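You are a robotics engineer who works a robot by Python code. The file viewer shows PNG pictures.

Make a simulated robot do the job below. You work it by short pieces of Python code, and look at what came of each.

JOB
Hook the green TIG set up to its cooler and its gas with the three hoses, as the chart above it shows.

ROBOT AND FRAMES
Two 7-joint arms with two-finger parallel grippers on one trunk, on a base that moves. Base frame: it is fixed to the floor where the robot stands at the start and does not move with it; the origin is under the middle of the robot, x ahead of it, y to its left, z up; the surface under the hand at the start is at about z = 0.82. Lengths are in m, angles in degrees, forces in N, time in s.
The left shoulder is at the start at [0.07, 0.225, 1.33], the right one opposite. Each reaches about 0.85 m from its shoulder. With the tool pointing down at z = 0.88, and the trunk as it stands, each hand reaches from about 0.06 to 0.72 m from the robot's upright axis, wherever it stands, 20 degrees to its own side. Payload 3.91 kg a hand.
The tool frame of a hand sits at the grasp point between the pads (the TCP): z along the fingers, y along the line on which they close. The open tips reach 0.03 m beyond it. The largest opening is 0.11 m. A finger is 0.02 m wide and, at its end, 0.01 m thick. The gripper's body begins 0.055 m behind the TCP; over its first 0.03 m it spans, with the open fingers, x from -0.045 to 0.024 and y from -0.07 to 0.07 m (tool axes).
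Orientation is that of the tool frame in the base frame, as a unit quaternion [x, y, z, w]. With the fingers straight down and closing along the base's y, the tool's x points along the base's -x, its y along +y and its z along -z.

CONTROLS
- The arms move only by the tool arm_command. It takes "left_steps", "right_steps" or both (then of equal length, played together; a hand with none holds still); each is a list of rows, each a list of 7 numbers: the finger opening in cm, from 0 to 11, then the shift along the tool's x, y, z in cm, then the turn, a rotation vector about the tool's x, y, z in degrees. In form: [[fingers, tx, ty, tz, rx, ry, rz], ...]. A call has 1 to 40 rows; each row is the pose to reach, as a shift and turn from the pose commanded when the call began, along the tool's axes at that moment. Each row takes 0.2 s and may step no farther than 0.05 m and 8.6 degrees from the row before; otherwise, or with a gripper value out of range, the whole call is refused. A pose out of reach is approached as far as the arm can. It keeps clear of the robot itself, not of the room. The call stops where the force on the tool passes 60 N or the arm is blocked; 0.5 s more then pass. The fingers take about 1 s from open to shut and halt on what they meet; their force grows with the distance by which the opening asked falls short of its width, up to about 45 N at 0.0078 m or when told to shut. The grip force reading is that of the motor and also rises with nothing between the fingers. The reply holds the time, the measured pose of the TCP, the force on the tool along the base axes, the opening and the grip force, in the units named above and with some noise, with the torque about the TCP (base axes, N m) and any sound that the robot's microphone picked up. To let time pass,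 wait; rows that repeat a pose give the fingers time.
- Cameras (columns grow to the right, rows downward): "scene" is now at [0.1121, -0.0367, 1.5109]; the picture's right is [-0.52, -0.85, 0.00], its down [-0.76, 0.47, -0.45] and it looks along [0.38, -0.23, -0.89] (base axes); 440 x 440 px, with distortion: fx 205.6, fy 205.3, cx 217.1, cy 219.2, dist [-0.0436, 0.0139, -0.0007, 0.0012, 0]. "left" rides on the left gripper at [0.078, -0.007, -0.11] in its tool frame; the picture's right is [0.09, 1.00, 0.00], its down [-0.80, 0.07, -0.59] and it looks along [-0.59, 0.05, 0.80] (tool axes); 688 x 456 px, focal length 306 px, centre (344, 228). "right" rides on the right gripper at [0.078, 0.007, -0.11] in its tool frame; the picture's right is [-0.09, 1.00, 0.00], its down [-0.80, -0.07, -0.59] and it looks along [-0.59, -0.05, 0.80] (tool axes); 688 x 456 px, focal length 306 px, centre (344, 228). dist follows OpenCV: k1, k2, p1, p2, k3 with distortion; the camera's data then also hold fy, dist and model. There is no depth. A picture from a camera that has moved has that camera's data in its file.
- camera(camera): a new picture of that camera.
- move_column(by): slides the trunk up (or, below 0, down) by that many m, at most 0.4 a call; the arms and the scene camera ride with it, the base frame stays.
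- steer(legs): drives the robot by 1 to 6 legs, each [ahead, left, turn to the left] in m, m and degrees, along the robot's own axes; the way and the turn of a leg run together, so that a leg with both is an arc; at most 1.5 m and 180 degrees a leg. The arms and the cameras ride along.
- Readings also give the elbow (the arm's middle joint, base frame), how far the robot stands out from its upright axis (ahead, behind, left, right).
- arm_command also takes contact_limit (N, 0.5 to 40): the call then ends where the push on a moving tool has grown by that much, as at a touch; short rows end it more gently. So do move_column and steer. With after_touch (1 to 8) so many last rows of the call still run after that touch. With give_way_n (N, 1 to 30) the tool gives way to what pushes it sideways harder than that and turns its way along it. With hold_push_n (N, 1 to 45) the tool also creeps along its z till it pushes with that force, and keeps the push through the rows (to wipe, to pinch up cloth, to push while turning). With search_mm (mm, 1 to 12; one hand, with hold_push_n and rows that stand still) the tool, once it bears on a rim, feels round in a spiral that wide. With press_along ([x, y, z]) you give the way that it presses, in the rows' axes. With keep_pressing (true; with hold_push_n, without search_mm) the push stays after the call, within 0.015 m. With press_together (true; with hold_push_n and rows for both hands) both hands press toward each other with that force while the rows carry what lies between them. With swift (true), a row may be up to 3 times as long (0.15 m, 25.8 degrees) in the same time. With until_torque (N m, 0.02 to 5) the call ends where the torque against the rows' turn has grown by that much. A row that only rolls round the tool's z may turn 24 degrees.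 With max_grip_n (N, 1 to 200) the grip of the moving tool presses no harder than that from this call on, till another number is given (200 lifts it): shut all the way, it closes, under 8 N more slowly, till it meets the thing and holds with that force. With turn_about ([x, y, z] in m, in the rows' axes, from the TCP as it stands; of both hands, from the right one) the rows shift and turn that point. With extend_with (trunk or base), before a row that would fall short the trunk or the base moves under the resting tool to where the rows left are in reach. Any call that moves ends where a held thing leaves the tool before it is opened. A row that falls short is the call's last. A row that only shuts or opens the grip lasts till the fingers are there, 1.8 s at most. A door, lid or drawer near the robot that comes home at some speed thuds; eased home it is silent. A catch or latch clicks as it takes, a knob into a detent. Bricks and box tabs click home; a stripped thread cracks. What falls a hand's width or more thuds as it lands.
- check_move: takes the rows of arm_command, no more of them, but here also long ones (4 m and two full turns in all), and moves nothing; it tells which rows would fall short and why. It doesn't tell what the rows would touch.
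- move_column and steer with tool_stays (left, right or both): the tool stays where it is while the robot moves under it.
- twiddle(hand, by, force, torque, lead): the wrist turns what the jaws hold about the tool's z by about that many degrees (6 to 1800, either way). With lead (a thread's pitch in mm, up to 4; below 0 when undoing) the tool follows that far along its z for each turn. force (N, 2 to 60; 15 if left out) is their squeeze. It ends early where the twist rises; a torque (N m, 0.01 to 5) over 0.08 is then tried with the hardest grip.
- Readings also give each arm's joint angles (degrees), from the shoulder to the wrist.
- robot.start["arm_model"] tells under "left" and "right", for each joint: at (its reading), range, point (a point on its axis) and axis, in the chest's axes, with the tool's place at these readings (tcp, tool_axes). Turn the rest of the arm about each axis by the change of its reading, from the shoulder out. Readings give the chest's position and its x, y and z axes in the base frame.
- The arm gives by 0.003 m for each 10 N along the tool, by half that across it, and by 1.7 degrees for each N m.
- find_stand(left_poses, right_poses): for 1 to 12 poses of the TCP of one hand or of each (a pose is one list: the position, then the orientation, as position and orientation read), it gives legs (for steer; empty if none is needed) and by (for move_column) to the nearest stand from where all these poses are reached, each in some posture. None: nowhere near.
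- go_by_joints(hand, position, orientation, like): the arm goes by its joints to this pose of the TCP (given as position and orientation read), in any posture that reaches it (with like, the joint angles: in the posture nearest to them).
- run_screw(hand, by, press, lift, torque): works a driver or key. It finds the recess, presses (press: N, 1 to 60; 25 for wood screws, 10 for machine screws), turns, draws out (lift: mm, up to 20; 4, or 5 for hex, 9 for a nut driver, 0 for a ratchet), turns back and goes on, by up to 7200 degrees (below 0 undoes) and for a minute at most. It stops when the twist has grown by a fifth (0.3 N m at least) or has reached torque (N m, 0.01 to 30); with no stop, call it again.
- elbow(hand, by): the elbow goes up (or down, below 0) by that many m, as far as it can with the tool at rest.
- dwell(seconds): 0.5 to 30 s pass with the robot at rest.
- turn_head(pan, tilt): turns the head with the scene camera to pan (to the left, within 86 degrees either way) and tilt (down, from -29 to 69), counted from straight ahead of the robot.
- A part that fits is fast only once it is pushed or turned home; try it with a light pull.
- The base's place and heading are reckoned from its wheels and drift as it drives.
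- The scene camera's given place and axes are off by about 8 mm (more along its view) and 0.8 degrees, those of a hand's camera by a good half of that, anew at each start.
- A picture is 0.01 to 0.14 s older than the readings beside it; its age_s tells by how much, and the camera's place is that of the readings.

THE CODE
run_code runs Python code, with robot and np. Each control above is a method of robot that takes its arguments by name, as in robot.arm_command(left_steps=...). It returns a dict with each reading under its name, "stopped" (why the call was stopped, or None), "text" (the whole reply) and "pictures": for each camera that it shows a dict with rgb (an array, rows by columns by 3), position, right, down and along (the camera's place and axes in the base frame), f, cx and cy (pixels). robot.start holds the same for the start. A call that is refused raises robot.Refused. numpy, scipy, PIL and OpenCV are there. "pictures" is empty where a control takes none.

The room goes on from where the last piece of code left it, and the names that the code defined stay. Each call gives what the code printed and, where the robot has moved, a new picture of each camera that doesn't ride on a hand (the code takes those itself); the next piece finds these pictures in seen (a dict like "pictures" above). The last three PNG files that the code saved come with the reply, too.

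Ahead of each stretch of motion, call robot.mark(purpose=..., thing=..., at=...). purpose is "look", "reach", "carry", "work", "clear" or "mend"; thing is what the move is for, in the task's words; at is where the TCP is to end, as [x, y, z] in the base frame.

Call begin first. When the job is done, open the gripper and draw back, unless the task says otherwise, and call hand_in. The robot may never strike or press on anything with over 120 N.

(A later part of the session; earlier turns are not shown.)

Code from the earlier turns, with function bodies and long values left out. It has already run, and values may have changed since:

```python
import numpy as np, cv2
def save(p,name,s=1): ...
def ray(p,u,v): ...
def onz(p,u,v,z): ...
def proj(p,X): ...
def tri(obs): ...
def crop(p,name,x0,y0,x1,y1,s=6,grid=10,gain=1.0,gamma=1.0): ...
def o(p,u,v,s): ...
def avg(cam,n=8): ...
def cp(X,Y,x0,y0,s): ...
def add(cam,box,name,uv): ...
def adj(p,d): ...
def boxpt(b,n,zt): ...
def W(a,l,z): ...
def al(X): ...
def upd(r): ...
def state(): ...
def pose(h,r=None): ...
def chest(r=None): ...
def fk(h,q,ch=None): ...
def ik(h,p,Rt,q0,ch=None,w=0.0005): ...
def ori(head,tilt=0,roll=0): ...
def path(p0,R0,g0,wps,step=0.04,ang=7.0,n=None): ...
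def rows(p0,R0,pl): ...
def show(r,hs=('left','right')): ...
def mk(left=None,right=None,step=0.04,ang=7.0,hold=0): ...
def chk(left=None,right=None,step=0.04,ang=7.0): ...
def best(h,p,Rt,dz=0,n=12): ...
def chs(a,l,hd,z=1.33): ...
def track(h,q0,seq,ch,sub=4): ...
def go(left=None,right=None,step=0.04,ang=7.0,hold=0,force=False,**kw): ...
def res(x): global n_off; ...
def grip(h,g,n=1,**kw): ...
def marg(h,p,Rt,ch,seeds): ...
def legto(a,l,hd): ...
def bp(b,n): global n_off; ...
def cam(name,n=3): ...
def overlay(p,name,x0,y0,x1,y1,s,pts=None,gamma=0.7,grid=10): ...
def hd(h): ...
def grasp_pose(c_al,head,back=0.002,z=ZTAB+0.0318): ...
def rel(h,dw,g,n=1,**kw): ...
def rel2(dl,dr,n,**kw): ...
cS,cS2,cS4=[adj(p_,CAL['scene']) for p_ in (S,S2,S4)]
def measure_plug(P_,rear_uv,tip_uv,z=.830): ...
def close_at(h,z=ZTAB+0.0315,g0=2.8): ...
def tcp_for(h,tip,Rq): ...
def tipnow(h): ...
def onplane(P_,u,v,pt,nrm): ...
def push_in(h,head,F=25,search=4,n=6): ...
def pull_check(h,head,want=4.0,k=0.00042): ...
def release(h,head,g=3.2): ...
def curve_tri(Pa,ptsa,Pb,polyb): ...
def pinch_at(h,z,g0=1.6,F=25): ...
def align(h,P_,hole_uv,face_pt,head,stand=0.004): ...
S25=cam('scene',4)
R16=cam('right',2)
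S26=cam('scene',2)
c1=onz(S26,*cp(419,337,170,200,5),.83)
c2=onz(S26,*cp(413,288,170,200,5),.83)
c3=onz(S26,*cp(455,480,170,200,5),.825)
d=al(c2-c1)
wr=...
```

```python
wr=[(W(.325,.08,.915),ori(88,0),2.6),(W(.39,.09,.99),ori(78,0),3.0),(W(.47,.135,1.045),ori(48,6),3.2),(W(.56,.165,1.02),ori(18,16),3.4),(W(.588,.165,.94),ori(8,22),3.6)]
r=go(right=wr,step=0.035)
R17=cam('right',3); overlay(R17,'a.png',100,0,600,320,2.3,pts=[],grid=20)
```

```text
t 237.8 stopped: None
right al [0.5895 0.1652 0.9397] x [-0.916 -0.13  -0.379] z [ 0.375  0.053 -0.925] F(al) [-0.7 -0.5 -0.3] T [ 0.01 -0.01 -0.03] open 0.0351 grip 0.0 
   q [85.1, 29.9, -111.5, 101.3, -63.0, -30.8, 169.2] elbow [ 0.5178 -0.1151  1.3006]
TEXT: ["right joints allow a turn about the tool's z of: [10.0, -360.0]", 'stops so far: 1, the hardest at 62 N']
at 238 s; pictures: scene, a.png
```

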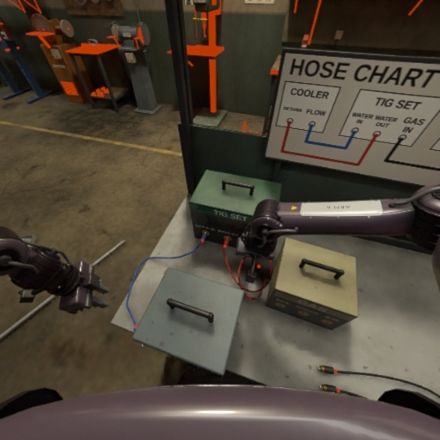

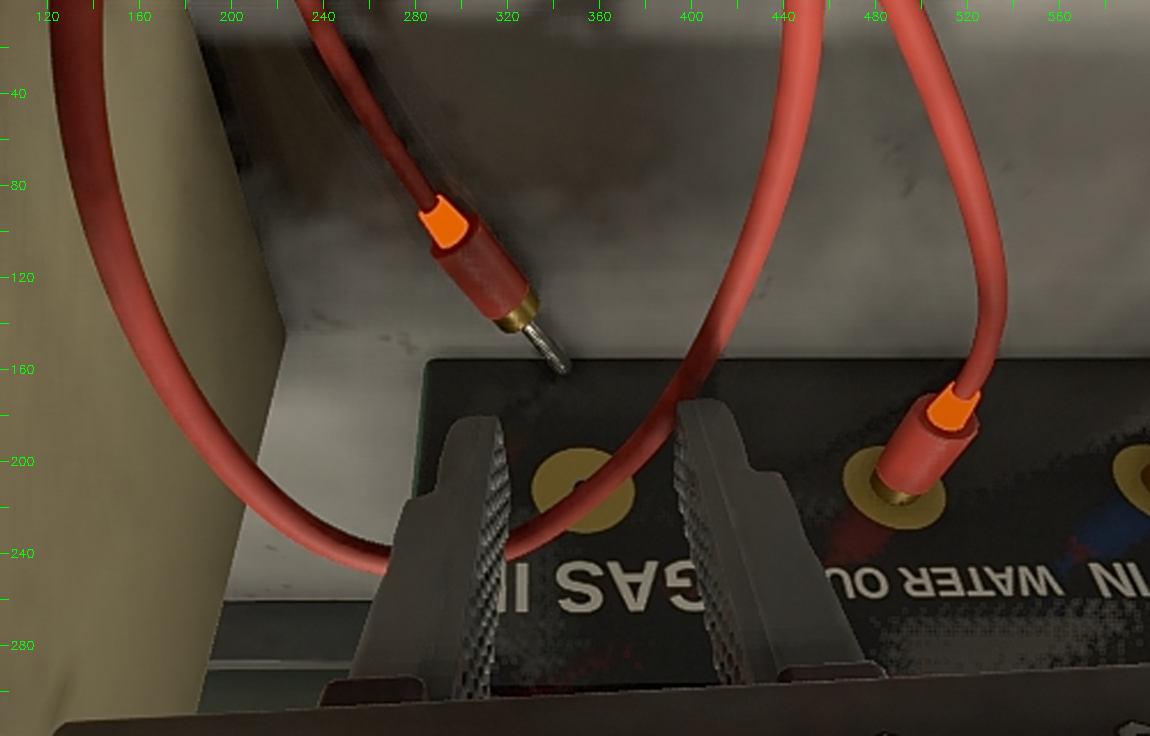

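```python
S27=cam('scene',8); overlay(S27,'b.png',200,215,310,325,9,pts=[],gamma=0.6)
overlay(R17,'a.png',0,0,688,320,1.7,pts=[],grid=20,gamma=0.55)
L25=cam('left',2); overlay(L25,'c.png',0,0,688,300,1.7,pts=[],grid=20)
```

```text
at 238 s; pictures: b.png, a.png, c.png
```

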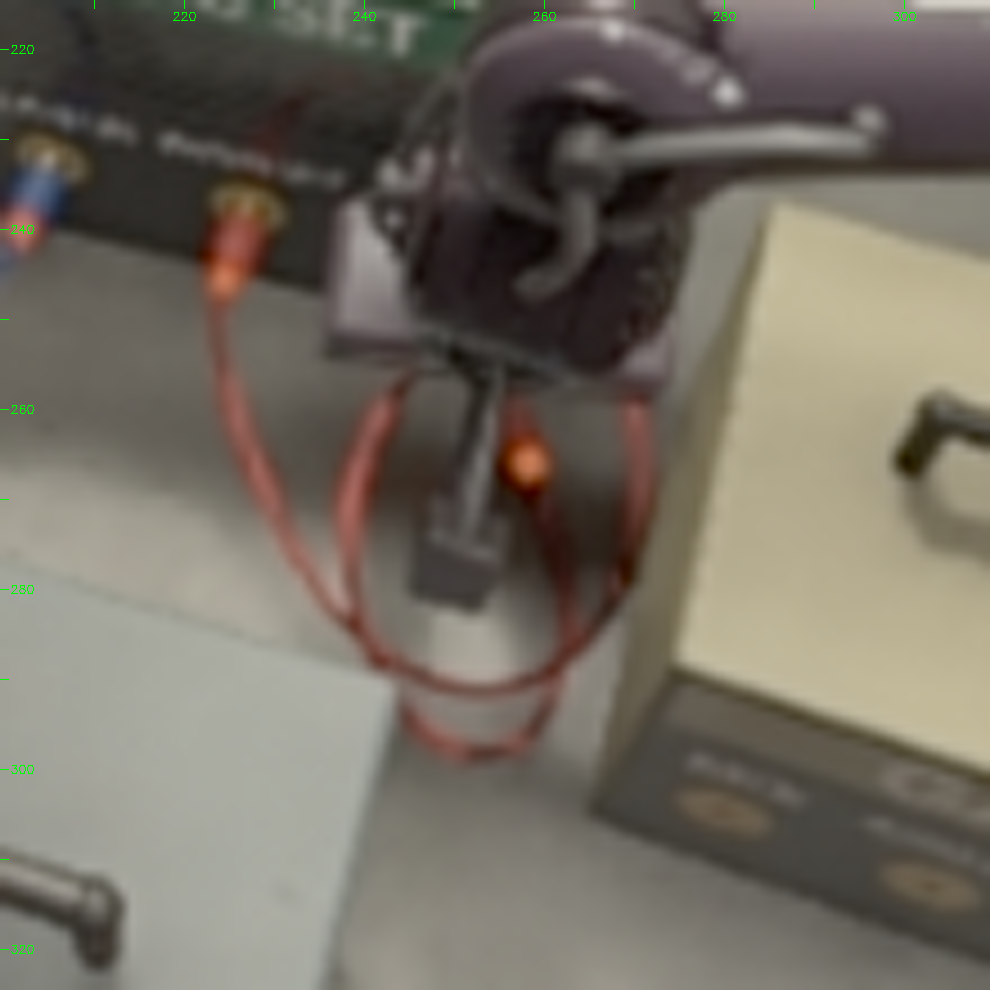

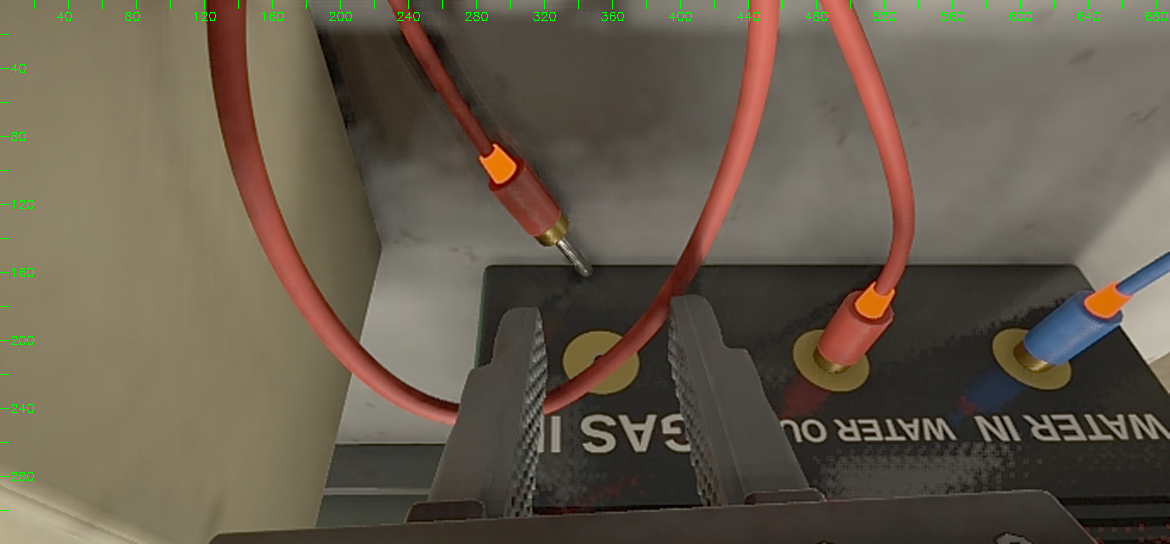

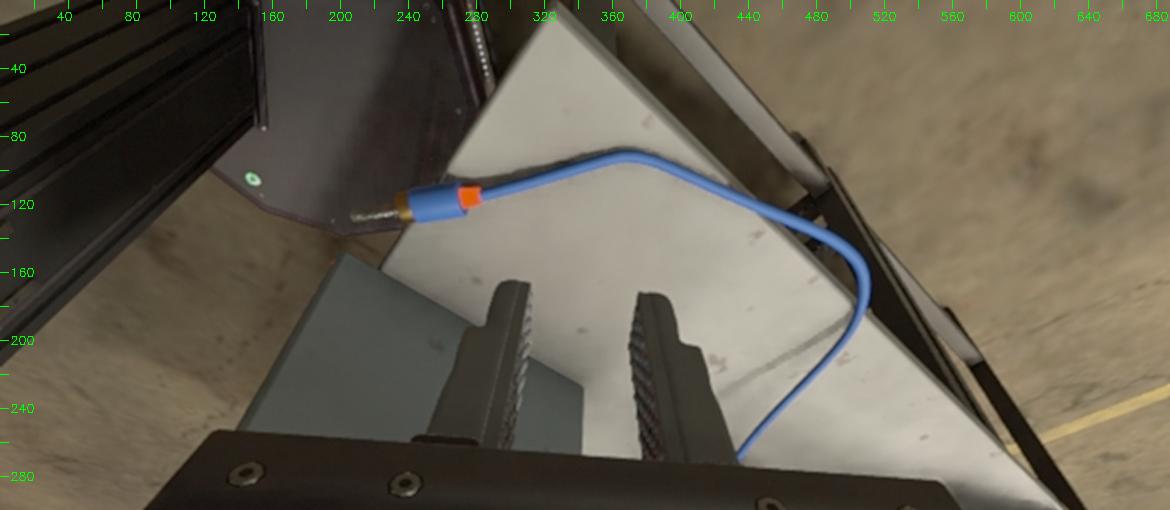

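```python
robot.mark(purpose="mend",thing="red hose flipped into a coil over its plug",at=list(W(.56,.165,1.06)))
r=go(right=[(W(.575,.165,1.0),ori(14,16),3.5),(W(.56,.165,1.07),ori(30,2),3.5)],step=0.025)
R18=cam('right',2); overlay(R18,'a.png',0,0,688,320,1.7,pts=[],grid=20,gamma=0.6)
S28=cam('scene',6); overlay(S28,'b.png',200,215,310,345,8,pts=[],gamma=0.6)
```

```text
t 240.0 stopped: None
right al [0.5606 0.1649 1.0704] x [-0.868 -0.496 -0.035] z [ 0.027  0.022 -0.999] F(al) [ 0.5 -0.6  0.6] T [ 0.03  0.   -0.02] open 0.0351 grip 0.1 
   q [105.6, 30.4, -109.0, 104.2, -74.9, 8.6, 151.5] elbow [ 0.5105 -0.1206  1.3965]
TEXT: ["right joints allow a turn about the tool's z of: [20.0, -340.0]", 'stops so far: 1, the hardest at 62 N']
at 240 s; pictures: scene, a.png, b.png
```

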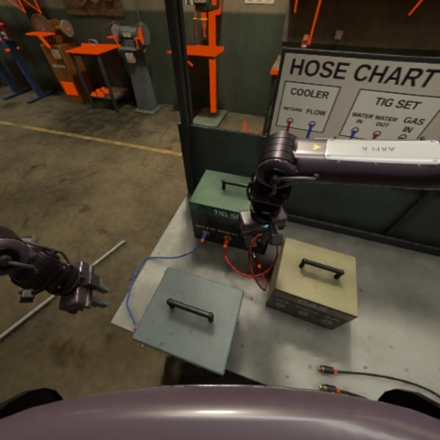

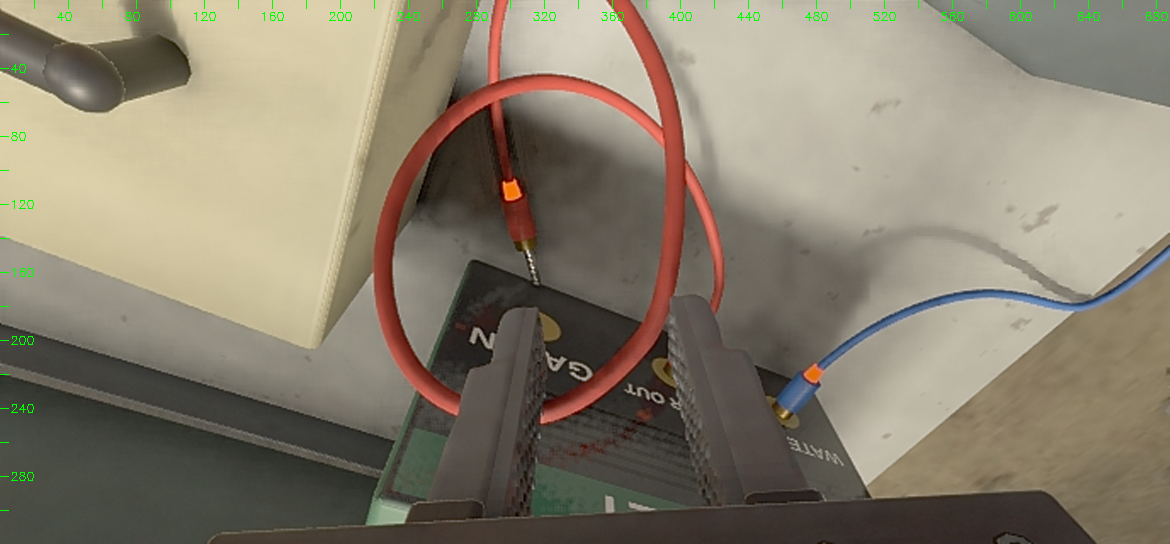

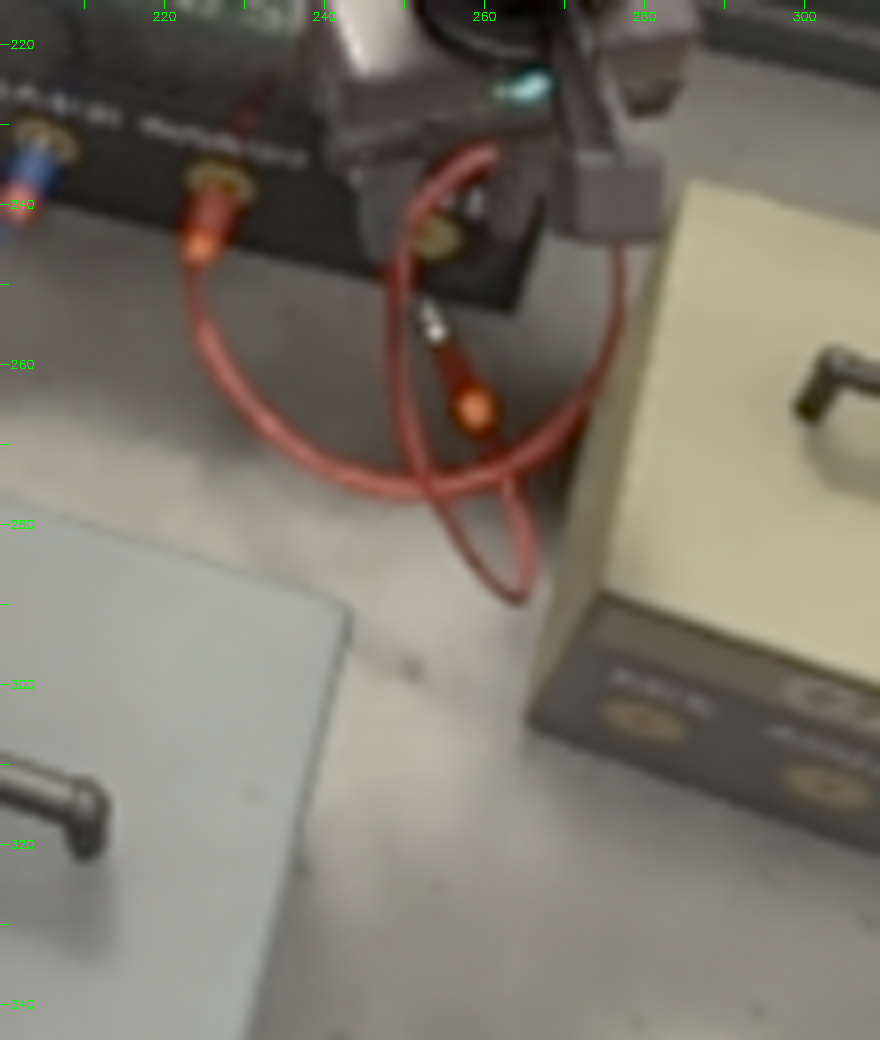

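```python
wr=[(W(.48,.125,1.06),ori(58,0),3.5),(W(.40,.085,1.0),ori(80,0),3.5),(W(.345,.07,.93),ori(90,0),3.5)]
r=go(right=wr,step=0.022,ang=5)
R19=cam('right',2); overlay(R19,'a.png',0,0,688,320,1.7,pts=[],grid=20,gamma=0.6)
S29=cam('scene',4); overlay(S29,'b.png',180,215,350,400,5.5,pts=[],gamma=0.6)
```

```text
t 243.9 stopped: None
right al [0.347  0.0687 0.9305] x [ 0.001 -1.     0.007] z [-0.    -0.007 -1.   ] F(al) [-0.8  0.  -0.3] T [-0.    0.03  0.02] open 0.0351 grip 0.0 
   q [88.8, 32.2, -127.0, 135.0, -62.3, -26.5, 114.8] elbow [ 0.5147 -0.1269  1.3195]
TEXT: ["right joints allow a turn about the tool's z of: [60.0, -290.0]", 'stops so far: 1, the hardest at 62 N']
at 244 s; pictures: scene, a.png, b.png
```

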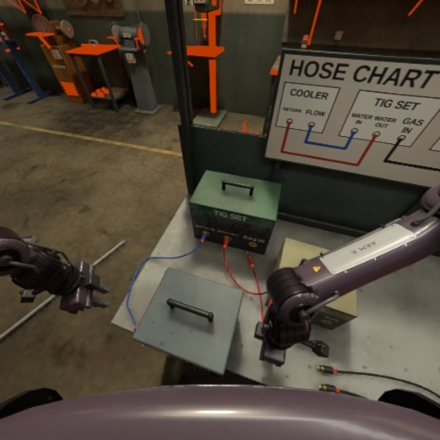

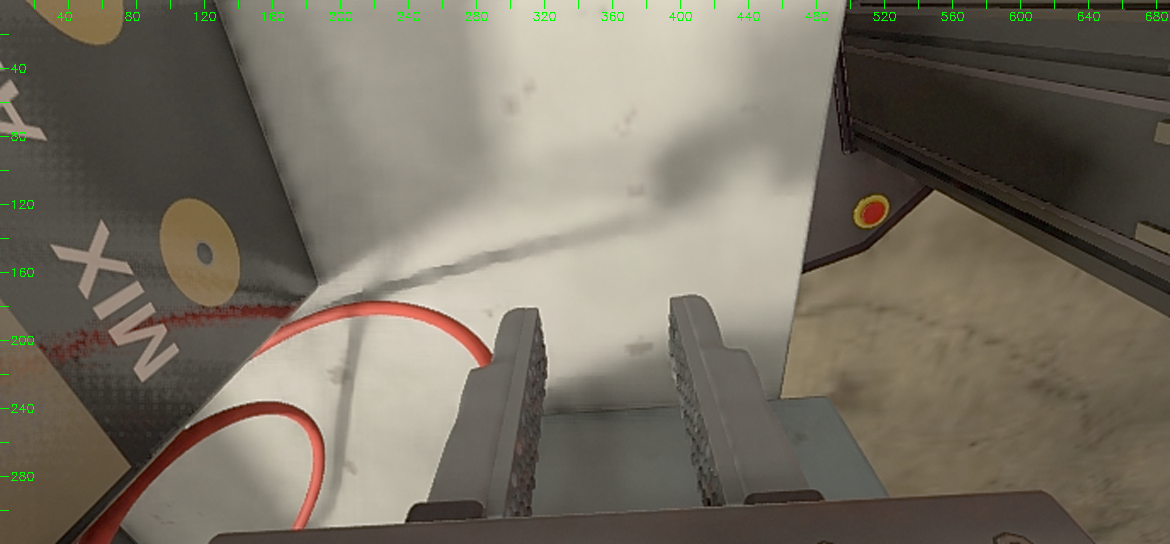

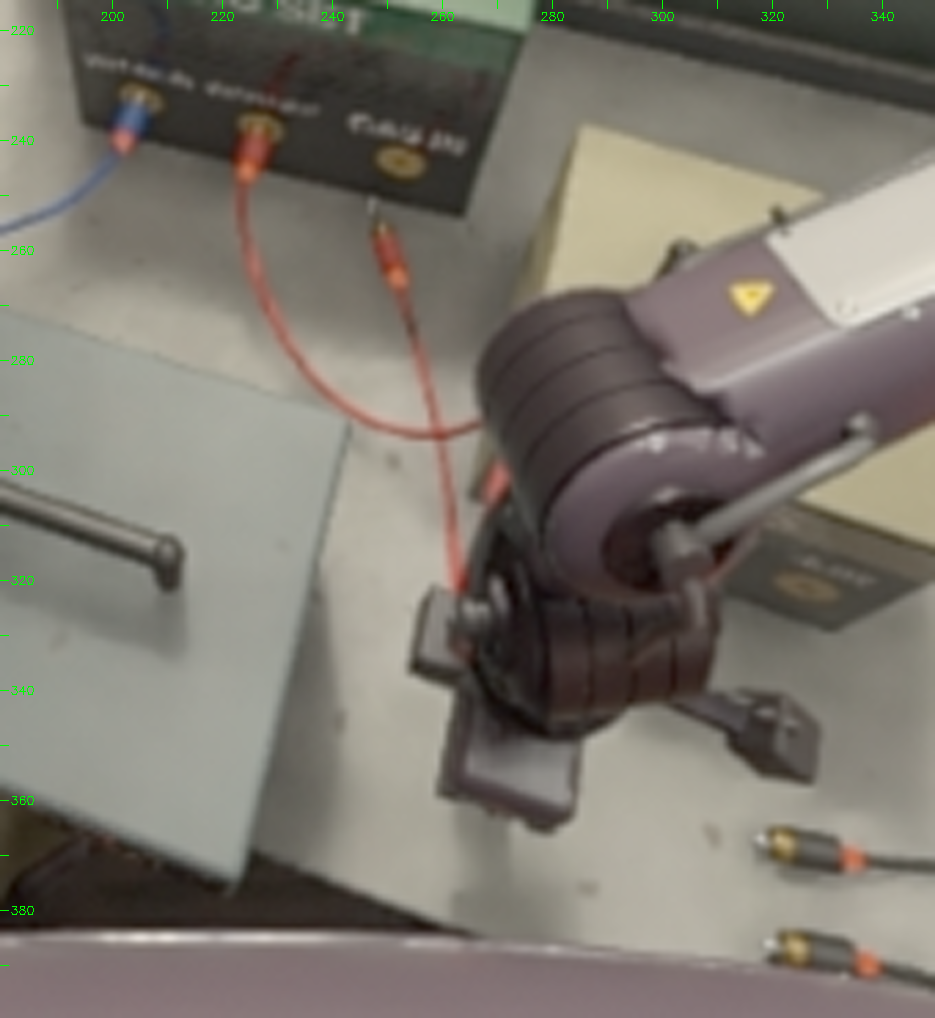

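```python
overlay(S29,'b.png',245,270,315,370,10,pts=[],gamma=0.5)
robot.mark(purpose="look",thing="red hose at the right hand",at=list(W(.46,.44,1.10)))
wl=[(W(.38,.50,1.06),ori(-75,24),3.0),(W(.47,.44,1.10),ori(-97,28),3.6)]
r=go(left=wl,step=0.035)
L26=cam('left',3); overlay(L26,'a.png',100,0,600,290,2.3,pts=[],grid=20,gamma=0.6)
```

```text
t 247.0 stopped: None
left al [0.4688 0.4397 1.0993] x [ 0.103  0.877 -0.47 ] z [-0.058 -0.467 -0.883] F(al) [-0.6 -0.3 -0.1] T [ 0.04 -0.01  0.01] open 0.0359 grip 0.0 
   q [104.1, 52.2, -107.0, 98.0, -71.9, 33.8, 24.2] elbow [0.1981 0.632  1.3725]
TEXT: ["left joints allow a turn about the tool's z of: [210.0, -150.0]", 'stops so far: 1, the hardest at 62 N']
at 247 s; pictures: scene, b.png, a.png
```

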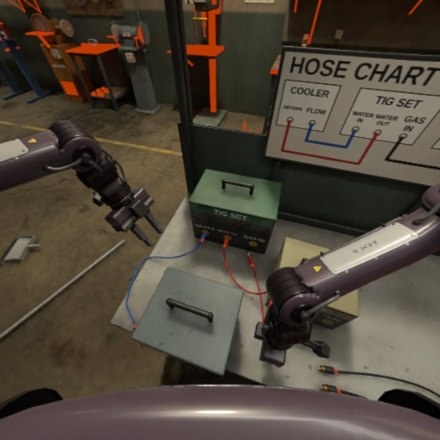

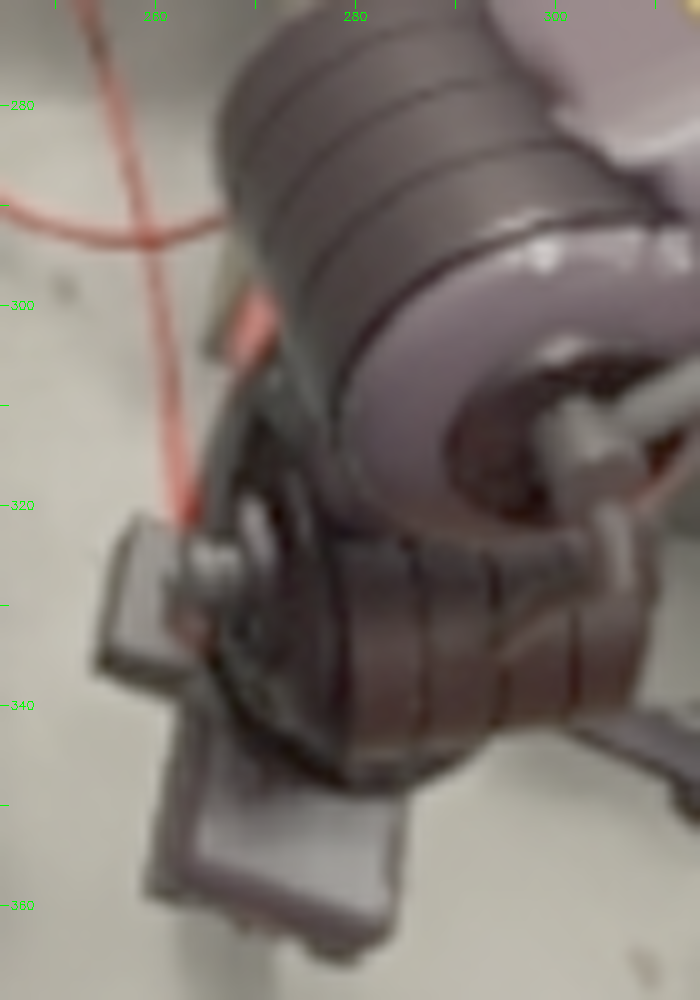

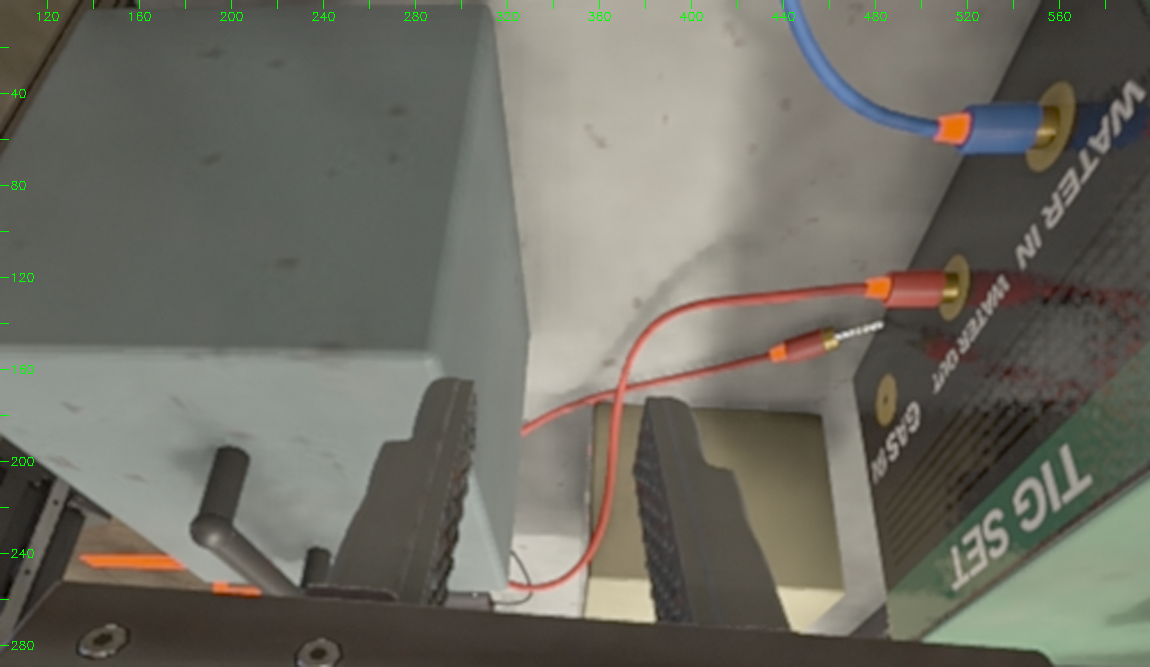

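```python
robot.mark(purpose="mend",thing="free the right hand from the red loop",at=list(W(.34,-.02,.97)))
wr=[(W(.36,.055,.935),ori(65,-10),3.5),(W(.35,.0,.955),ori(52,-18),3.5)]
chk(right=wr)
r=go(right=wr,step=0.012,ang=4)
S30=cam('scene',3); overlay(S30,'b.png',200,215,360,400,5.5,pts=[],gamma=0.6)
L27=cam('left',2); overlay(L27,'a.png',200,80,560,290,3,pts=[],grid=20,gamma=0.6)
R20=cam('right',2); overlay(R20,'c.png',0,0,688,320,1.7,pts=[],grid=20,gamma=0.6)
```

```text
9 rows; every row is in reach
t 250.1 stopped: None
right al [0.3495 0.0008 0.9557] x [-0.583 -0.751  0.311] z [-0.19  -0.246 -0.951] F(al) [-0.8 -0.3  0.3] T [-0.    0.01  0.01] open 0.0351 grip 0.0 
   q [92.5, 40.8, -124.1, 135.5, -74.8, -6.1, 147.8] elbow [ 0.506 -0.173  1.327]
TEXT: ["right joints allow a turn about the tool's z of: [20.0, -320.0]", 'stops so far: 1, the hardest at 62 N']
at 250 s; pictures: scene, b.png, a.png, c.png
```

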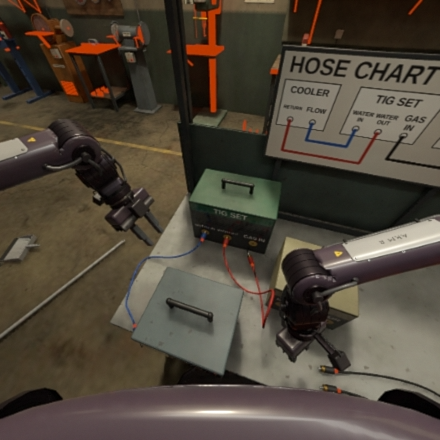

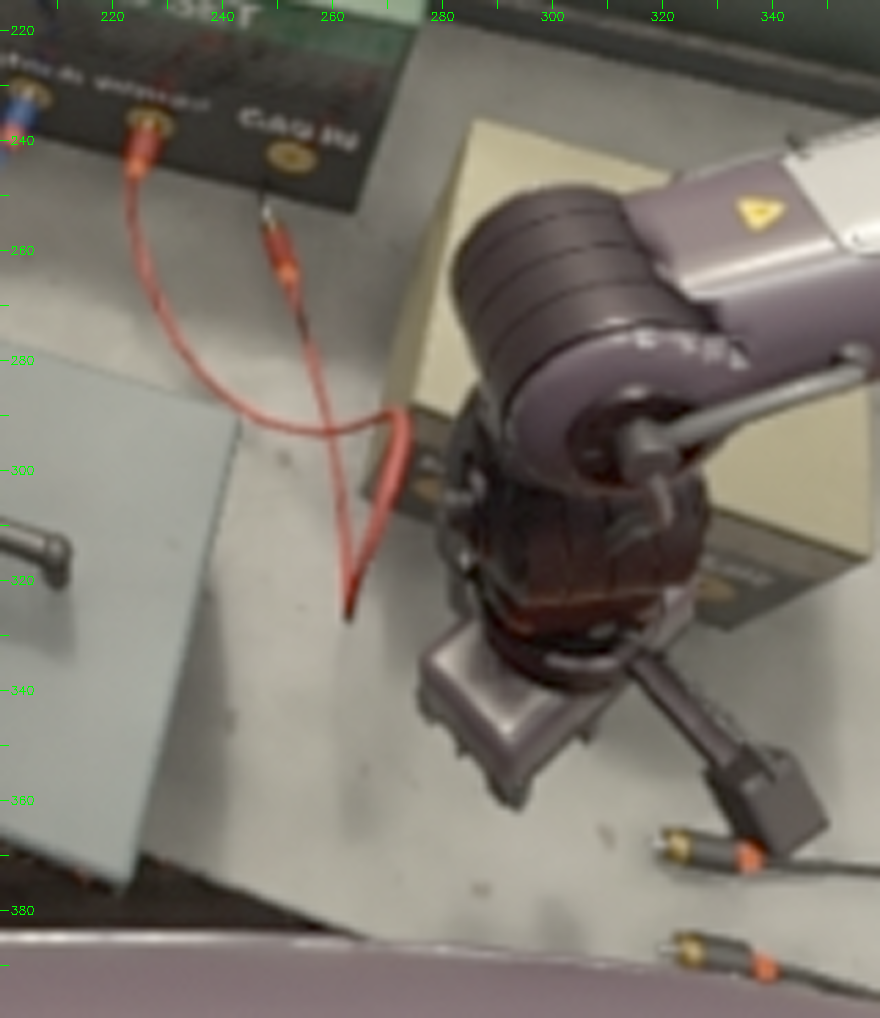

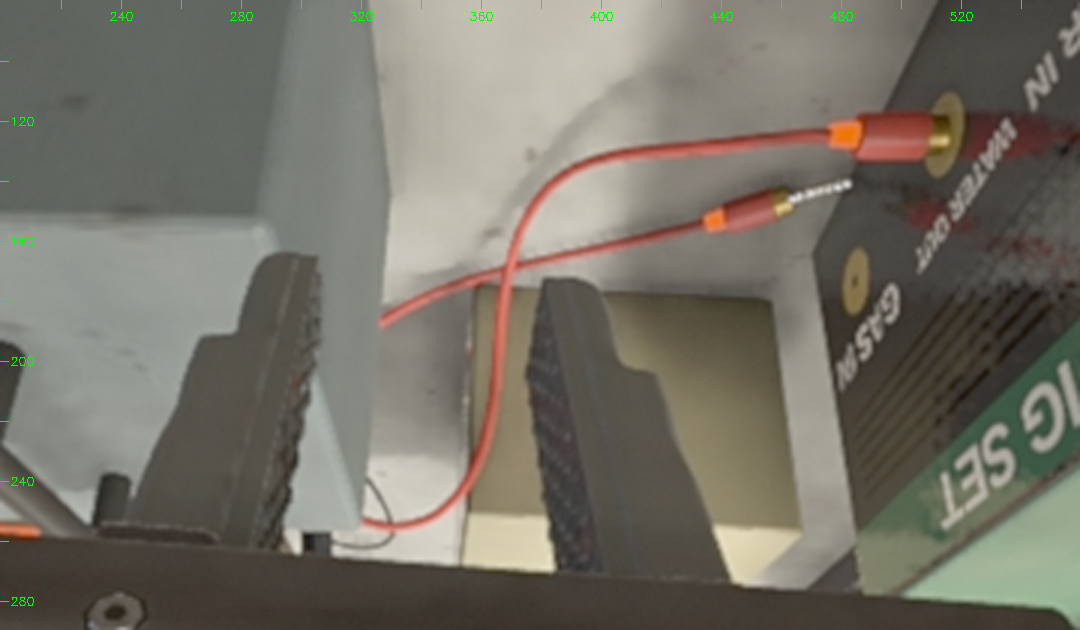

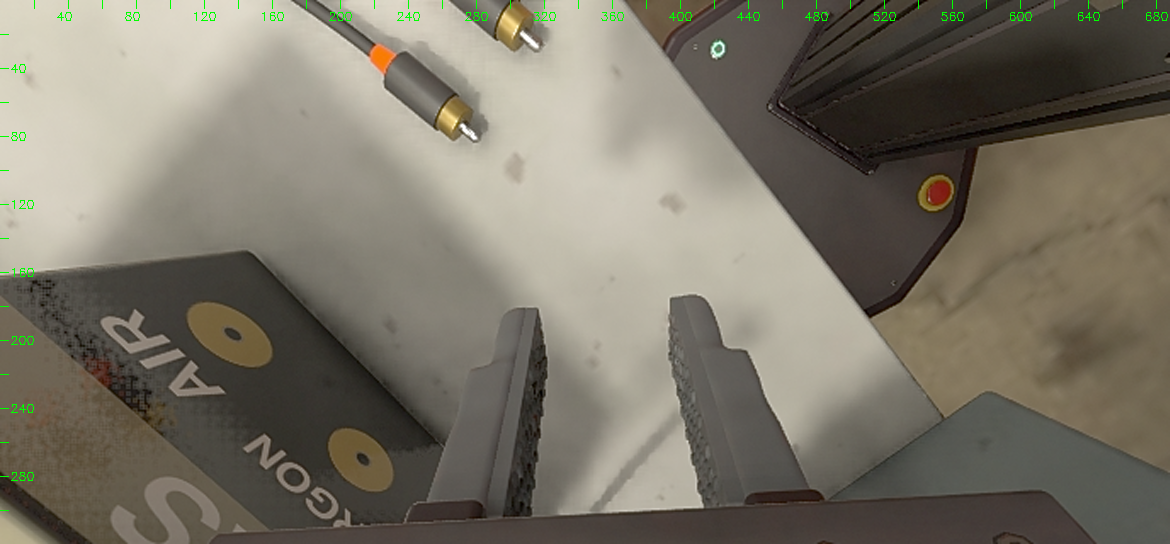

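```python
polyS=[cp(X,Y,200,215,5.5) for X,Y in [(135,170),(135,240),(175,340),(240,410),(310,432),(365,420),(395,412),(404,430),(398,480),(372,545),(349,610)]]
curve_tri(L27,[cp(X,Y,200,80,3) for X,Y in [(700,148),(580,165),(522,220),(505,300),(495,400),(470,480),(435,517),(395,527),(365,521)]],S30,polyS)
polyD=[cp(X,Y,200,215,5.5) for X,Y in [(288,275),(310,360),(328,430),(340,530),(349,610)]]
print('D'); curve_tri(L27,[cp(X,Y,200,80,3) for X,Y in [(714,220),(600,247),(500,272),(430,297),(383,322)]],S30,polyD)
print('D from R19'); curve_tri(R19,[cp(X,Y,0,0,1.7) for X,Y in [(260,350),(320,318),(380,307),(440,322),(485,355)]],S30,polyD)
print('broom',al(onz(cS4,*cp(135,312,90,150,4),0.02)),al(onz(cS4,2,317,0.02)))
T={'pinch':('right',W(.37,.08,1.0),ori(90,35),80),'lift':('right',W(.40,.10,1.17),ori(120,10),60),'lay':('right',W(.40,-.15,.86),ori(180,0),-10),'regrip':('right',W(.34,.02,.853),ori(95,22),80),
'kpick':('right',W(.345,-.125,.853),ori(100,22),60),'GIN':('right',W(.63,.171,.9),ori(2,22),120),'ARG':('right',W(.43,-.03,.9),ori(-3,22),120)}
print(list(T))
for st in [(-0.02,.12,18,1.33),(-0.02,.2,18,1.33),(-0.02,.25,10,1.33),(-0.05,.25,18,1.33),(0.0,.2,10,1.33)]:
    ch=chs(*st); print(st,[marg(h,p,Rt,ch,[[90,10,-100,70,-50,0,j7]])[0] for h,p,Rt,j7 in T.values()])
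T2={'RET':('right',W(.172,.323,.903),ori(0,22),120),'pushR':('right',W(.205,.19,.92),ori(0,32),120),'pushL':('left',W(.205,.355,.92),ori(0,32),120),'endR':('right',W(.37,.19,.92),ori(0,32),120),'endL':('left',W(.37,.355,.92),ori(0,32),120)}
print(list(T2))
for st in [(-0.2,.4,0,1.33),(-0.25,.35,10,1.33),(-0.25,.28,18,1.33),(-0.28,.28,10,1.33),(-0.2,.28,0,1.33),(-0.2,.3,10,1.4)]:
    ch=chs(*st); print(st,[marg(h,p,Rt,ch,[[70,10,-90,90,-50,-20,j7]])[0] for h,p,Rt,j7 in T2.values()])
```

```text
[0.569 0.253 0.873] 0.1
[0.523 0.206 0.84 ] 0.1
[0.496 0.162 0.84 ] 0.1
[0.49  0.06  0.821] 0.1
[0.485 0.092 0.912] 0.1
[0.474 0.221 1.018] 0.2
[0.454 0.097 0.988] 0.1
[0.432 0.085 0.99 ] 0.1
[0.425 0.163 1.016] 0.1
D
[0.601 0.154 0.831] 0.0
[0.543 0.126 0.829] 0.1
[0.486 0.102 0.83 ] 0.1
[0.444 0.091 0.842] 0.1
[0.415 0.085 0.857] 0.1
D from R19
[0.511 0.11  0.827] 0.1
[0.478 0.098 0.822] 0.0
[0.442 0.089 0.834] 0.1
[0.407 0.084 0.862] 0.1
[0.385 0.084 0.888] 1.3
broom [0.9255 1.2825 0.02  ] [-0.0489  1.6196  0.02  ]
['pinch', 'lift', 'lay', 'regrip', 'kpick', 'GIN', 'ARG']
(-0.02, 0.12, 18, 1.33) [13, 19, 33, 27, 33, 27, 20]
(-0.02, 0.2, 18, 1.33) [13, 7, 33, 28, 33, 30, 21]
(-0.02, 0.25, 10, 1.33) [19, 10, 32, 33, 34, 32, 27]
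(-0.05, 0.25, 18, 1.33) [20, 1, 32, 34, 32, 34, 28]
(0.0, 0.2, 10, 1.33) [14, 16, 33, 28, 34, 28, 22]
['RET', 'pushR', 'pushL', 'endR', 'endL']
(-0.2, 0.4, 0, 1.33) [7, 19, 29, 44, 28]
(-0.25, 0.35, 10, 1.33) [4, 21, 21, 41, 19]
(-0.25, 0.28, 18, 1.33) [0, 21, 28, 31, 18]
(-0.28, 0.28, 10, 1.33) [1, 29, 29, 38, 25]
(-0.2, 0.28, 0, 1.33) [0, 25, 22, 35, 33]
(-0.2, 0.3, 10, 1.4) [29, 28, 33, 37, 30]
at 250 s; pictures: none, as the robot has not moved
```

```python
print(state())
S=cam('scene',4); PR=cam('right',3); PL=cam('left',3)
from PIL import Image
Image.fromarray(np.asarray(S['rgb']).astype(np.uint8)).resize((1100,1100),Image.LANCZOS).save('s.png')
Image.fromarray(np.asarray(PR['rgb']).astype(np.uint8)).resize((1376,912),Image.LANCZOS).save('r.png')
Image.fromarray(np.asarray(PL['rgb']).astype(np.uint8)).resize((1376,912),Image.LANCZOS).save('l.png')
```

```text
{'stopped': None, 'text': "clock: 250.1\nleft_position: [0.5911, 0.2526, 1.0994]\nleft_orientation: [0.826, 0.509, -0.207, 0.126]\nleft_wrist_force: [-0.4, 0.3, -0.6]\nleft_wrist_torque: [0.01, 0.05, 0.0]\nleft_opening: 0.0359\nleft_grip_force: 0.1\nleft_joint angles: [104.3, 52.2, -106.9, 98.0, -72.1, 33.9, 24.2]\nleft_elbow: [0.4006, 0.5232, 1.3727]\nright_position: [0.3287, -0.1188, 0.9557]\nright_orientation: [-0.274, 0.949, -0.044, -0.151]\nright_wrist_force: [-0.9, 0.0, 0.3]\nright_wrist_torque: [0.0, 0.01, 0.01]\nright_opening: 0.0351\nright_grip_force: 0.0\nright_joint angles: [92.5, 40.8, -124.1, 135.5, -74.8, -6.1, 147.8]\nright_elbow: [0.4163, -0.3356, 1.327]\nright joints allow a turn about the tool's z of: [20.0, -320.0]\ntrunk travel left (down, up): [-0.828, 0.112]\nrobot x, y, heading: [0.119, 0.0819, -1.8]\nstands out: [0.563, 0.265, 0.526, 0.484]\nchest position: [0.1253, 0.0834, 1.3287]\nchest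 axes: [[0.9995, -0.0307, -0.0038], [0.0307, 0.9995, -0.0004], [0.0039, 0.0003, 1.0]]\nhead pan, tilt: [-0.1, 49.9]\nstops so far: 1, the hardest at 62 N", 'clock': 250.1, 'left_position': [0.5911, 0.2526, 1.0994], 'left_orientation': [0.826, 0.509, -0.207, 0.126], 'left_wrist_force': [-0.4, 0.3, -0.6], 'left_wrist_torque': [0.01, 0.05, 0.0], 'left_opening': 0.0359, 'left_grip_force': 0.1, 'left_joint angles': [104.3, 52.2, -106.9, 98.0, -72.1, 33.9, 24.2], 'left_elbow': [0.4006, 0.5232, 1.3727], 'right_position': [0.3287, -0.1188, 0.9557], 'right_orientation': [-0.274, 0.949, -0.044, -0.151], 'right_wrist_force': [-0.9, 0.0, 0.3], 'right_wrist_torque': [0.0, 0.01, 0.01], 'right_opening': 0.0351, 'right_grip_force': 0.0, 'right_joint angles': [92.5, 40.8, -124.1, 135.5, -74.8, -6.1, 147.8], 'right_elbow': [0.4163, -0.3356, 1.327], "right joints allow a turn about the tool's z of": [20.0, -320.0], 'trunk travel left (down, up)': [-0.828, 0.112], 'robot x, y, heading': [0.119, 0.0819, -1.8], 'stands out': [0.563, 0.265, 0.526, 0.484], 'chest position': [0.1253, 0.0834, 1.3287], 'chest axes': [[0.9995, -0.0307, -0.0038], [0.0307, 0.9995, -0.0004], [0.0039, 0.0003, 1.0]], 'head pan, tilt': [-0.1, 49.9], 'stops so far': '1, the hardest at 62 N', 'pictures': {}}
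at 250 s; pictures: s.png, r.png, l.png
```

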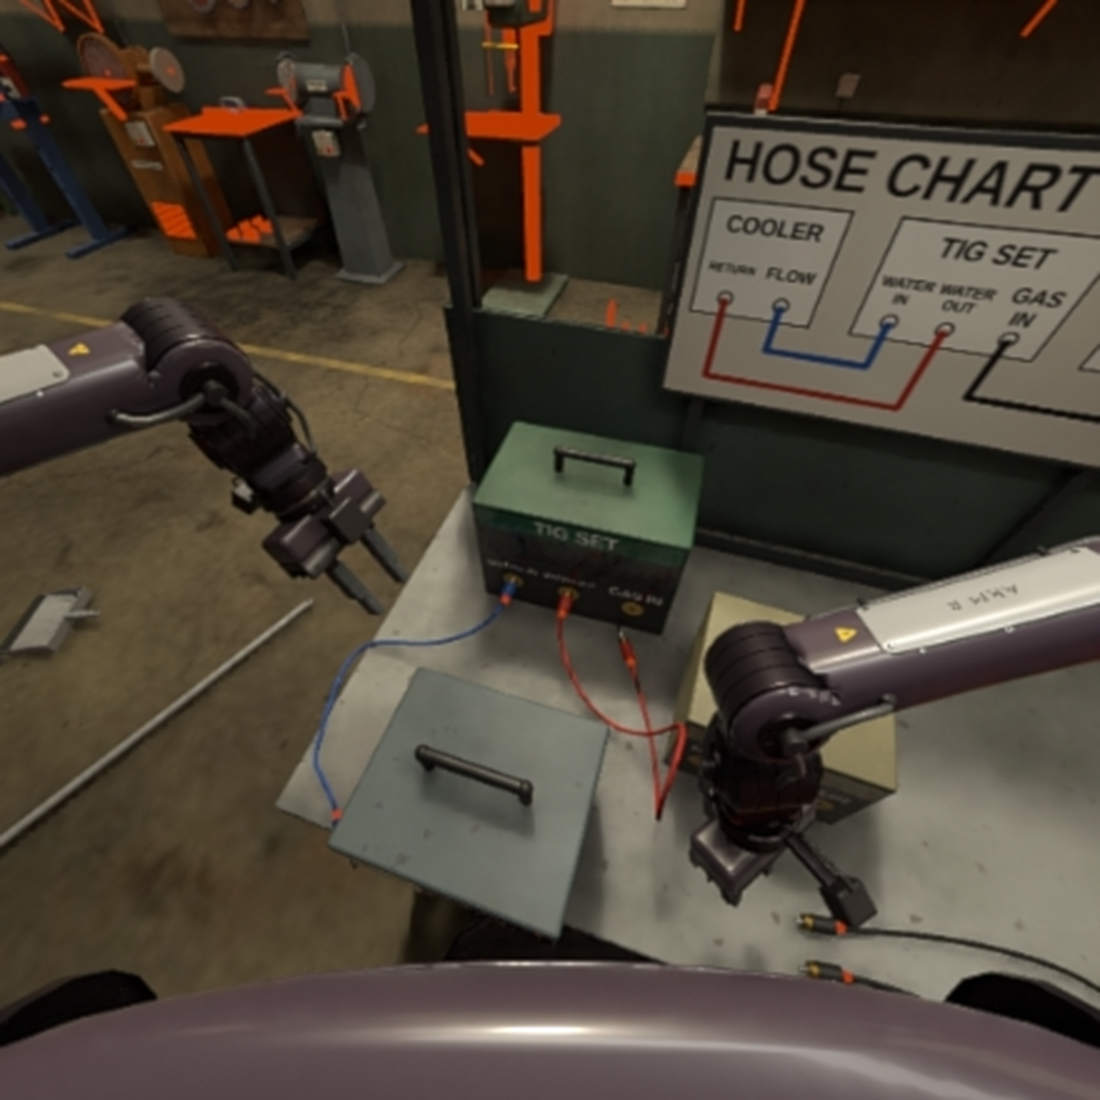

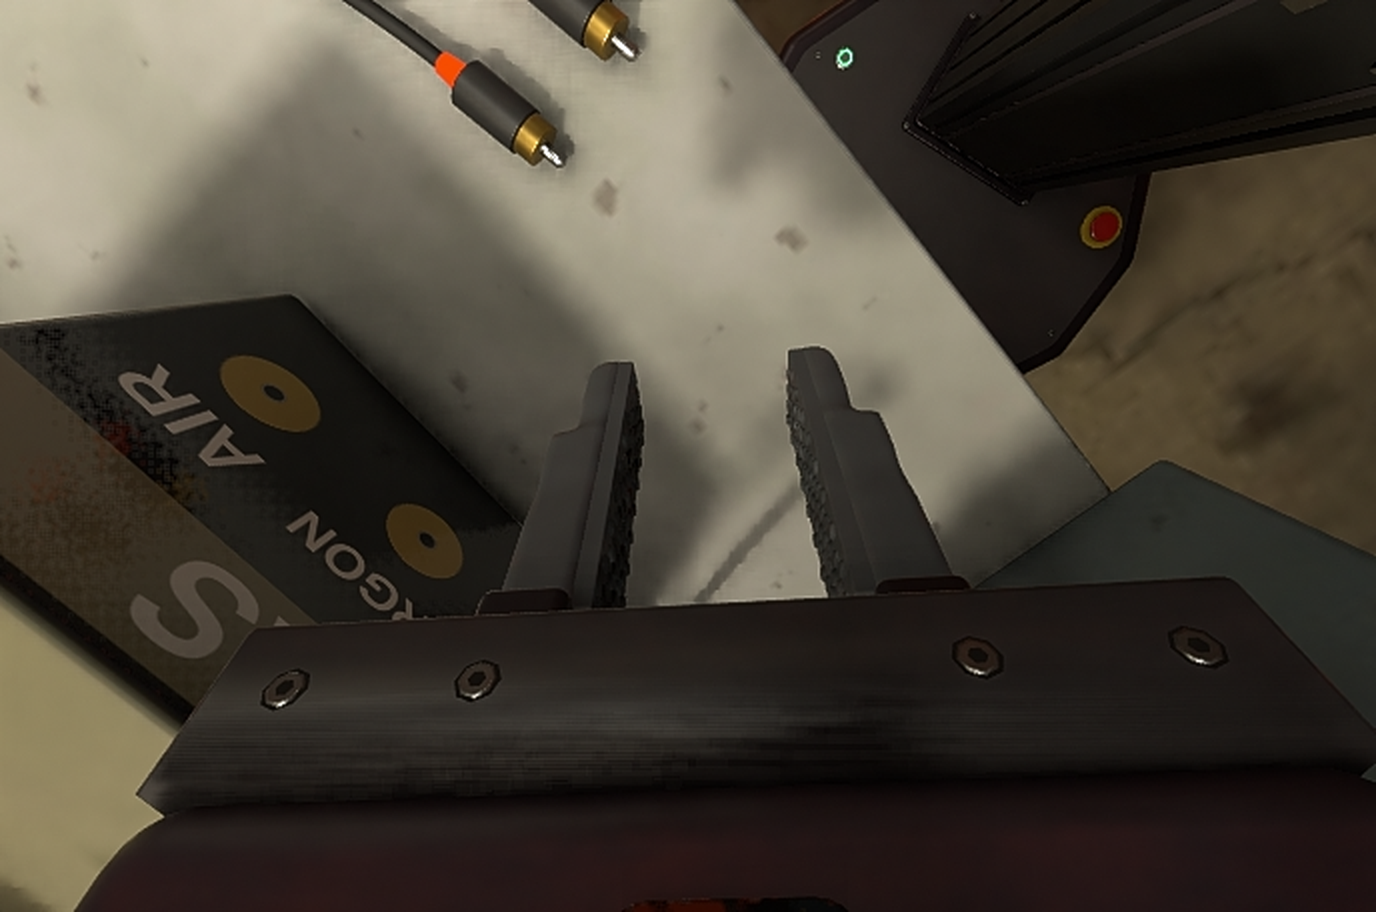

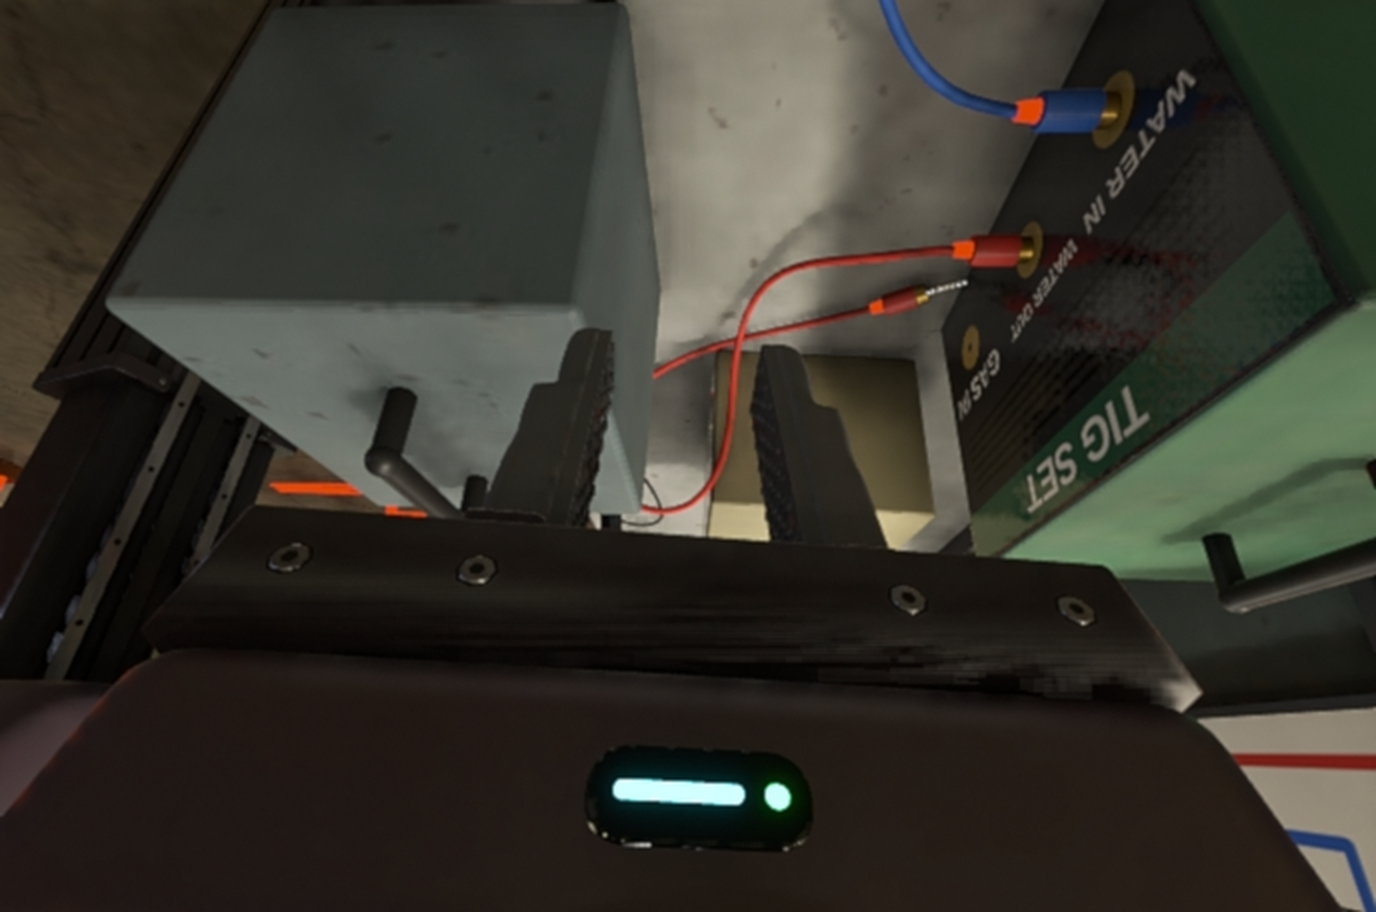

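```python
import time
overlay(S,'s.png',210,230,300,340,9,pts=[],grid=10)
overlay(PL,'l.png',310,100,540,280,5,pts=[],grid=20)
overlay(R20,'r.png',0,0,688,456,2,pts=[],grid=50)
```

```text
at 250 s; pictures: s.png, l.png, r.png
```

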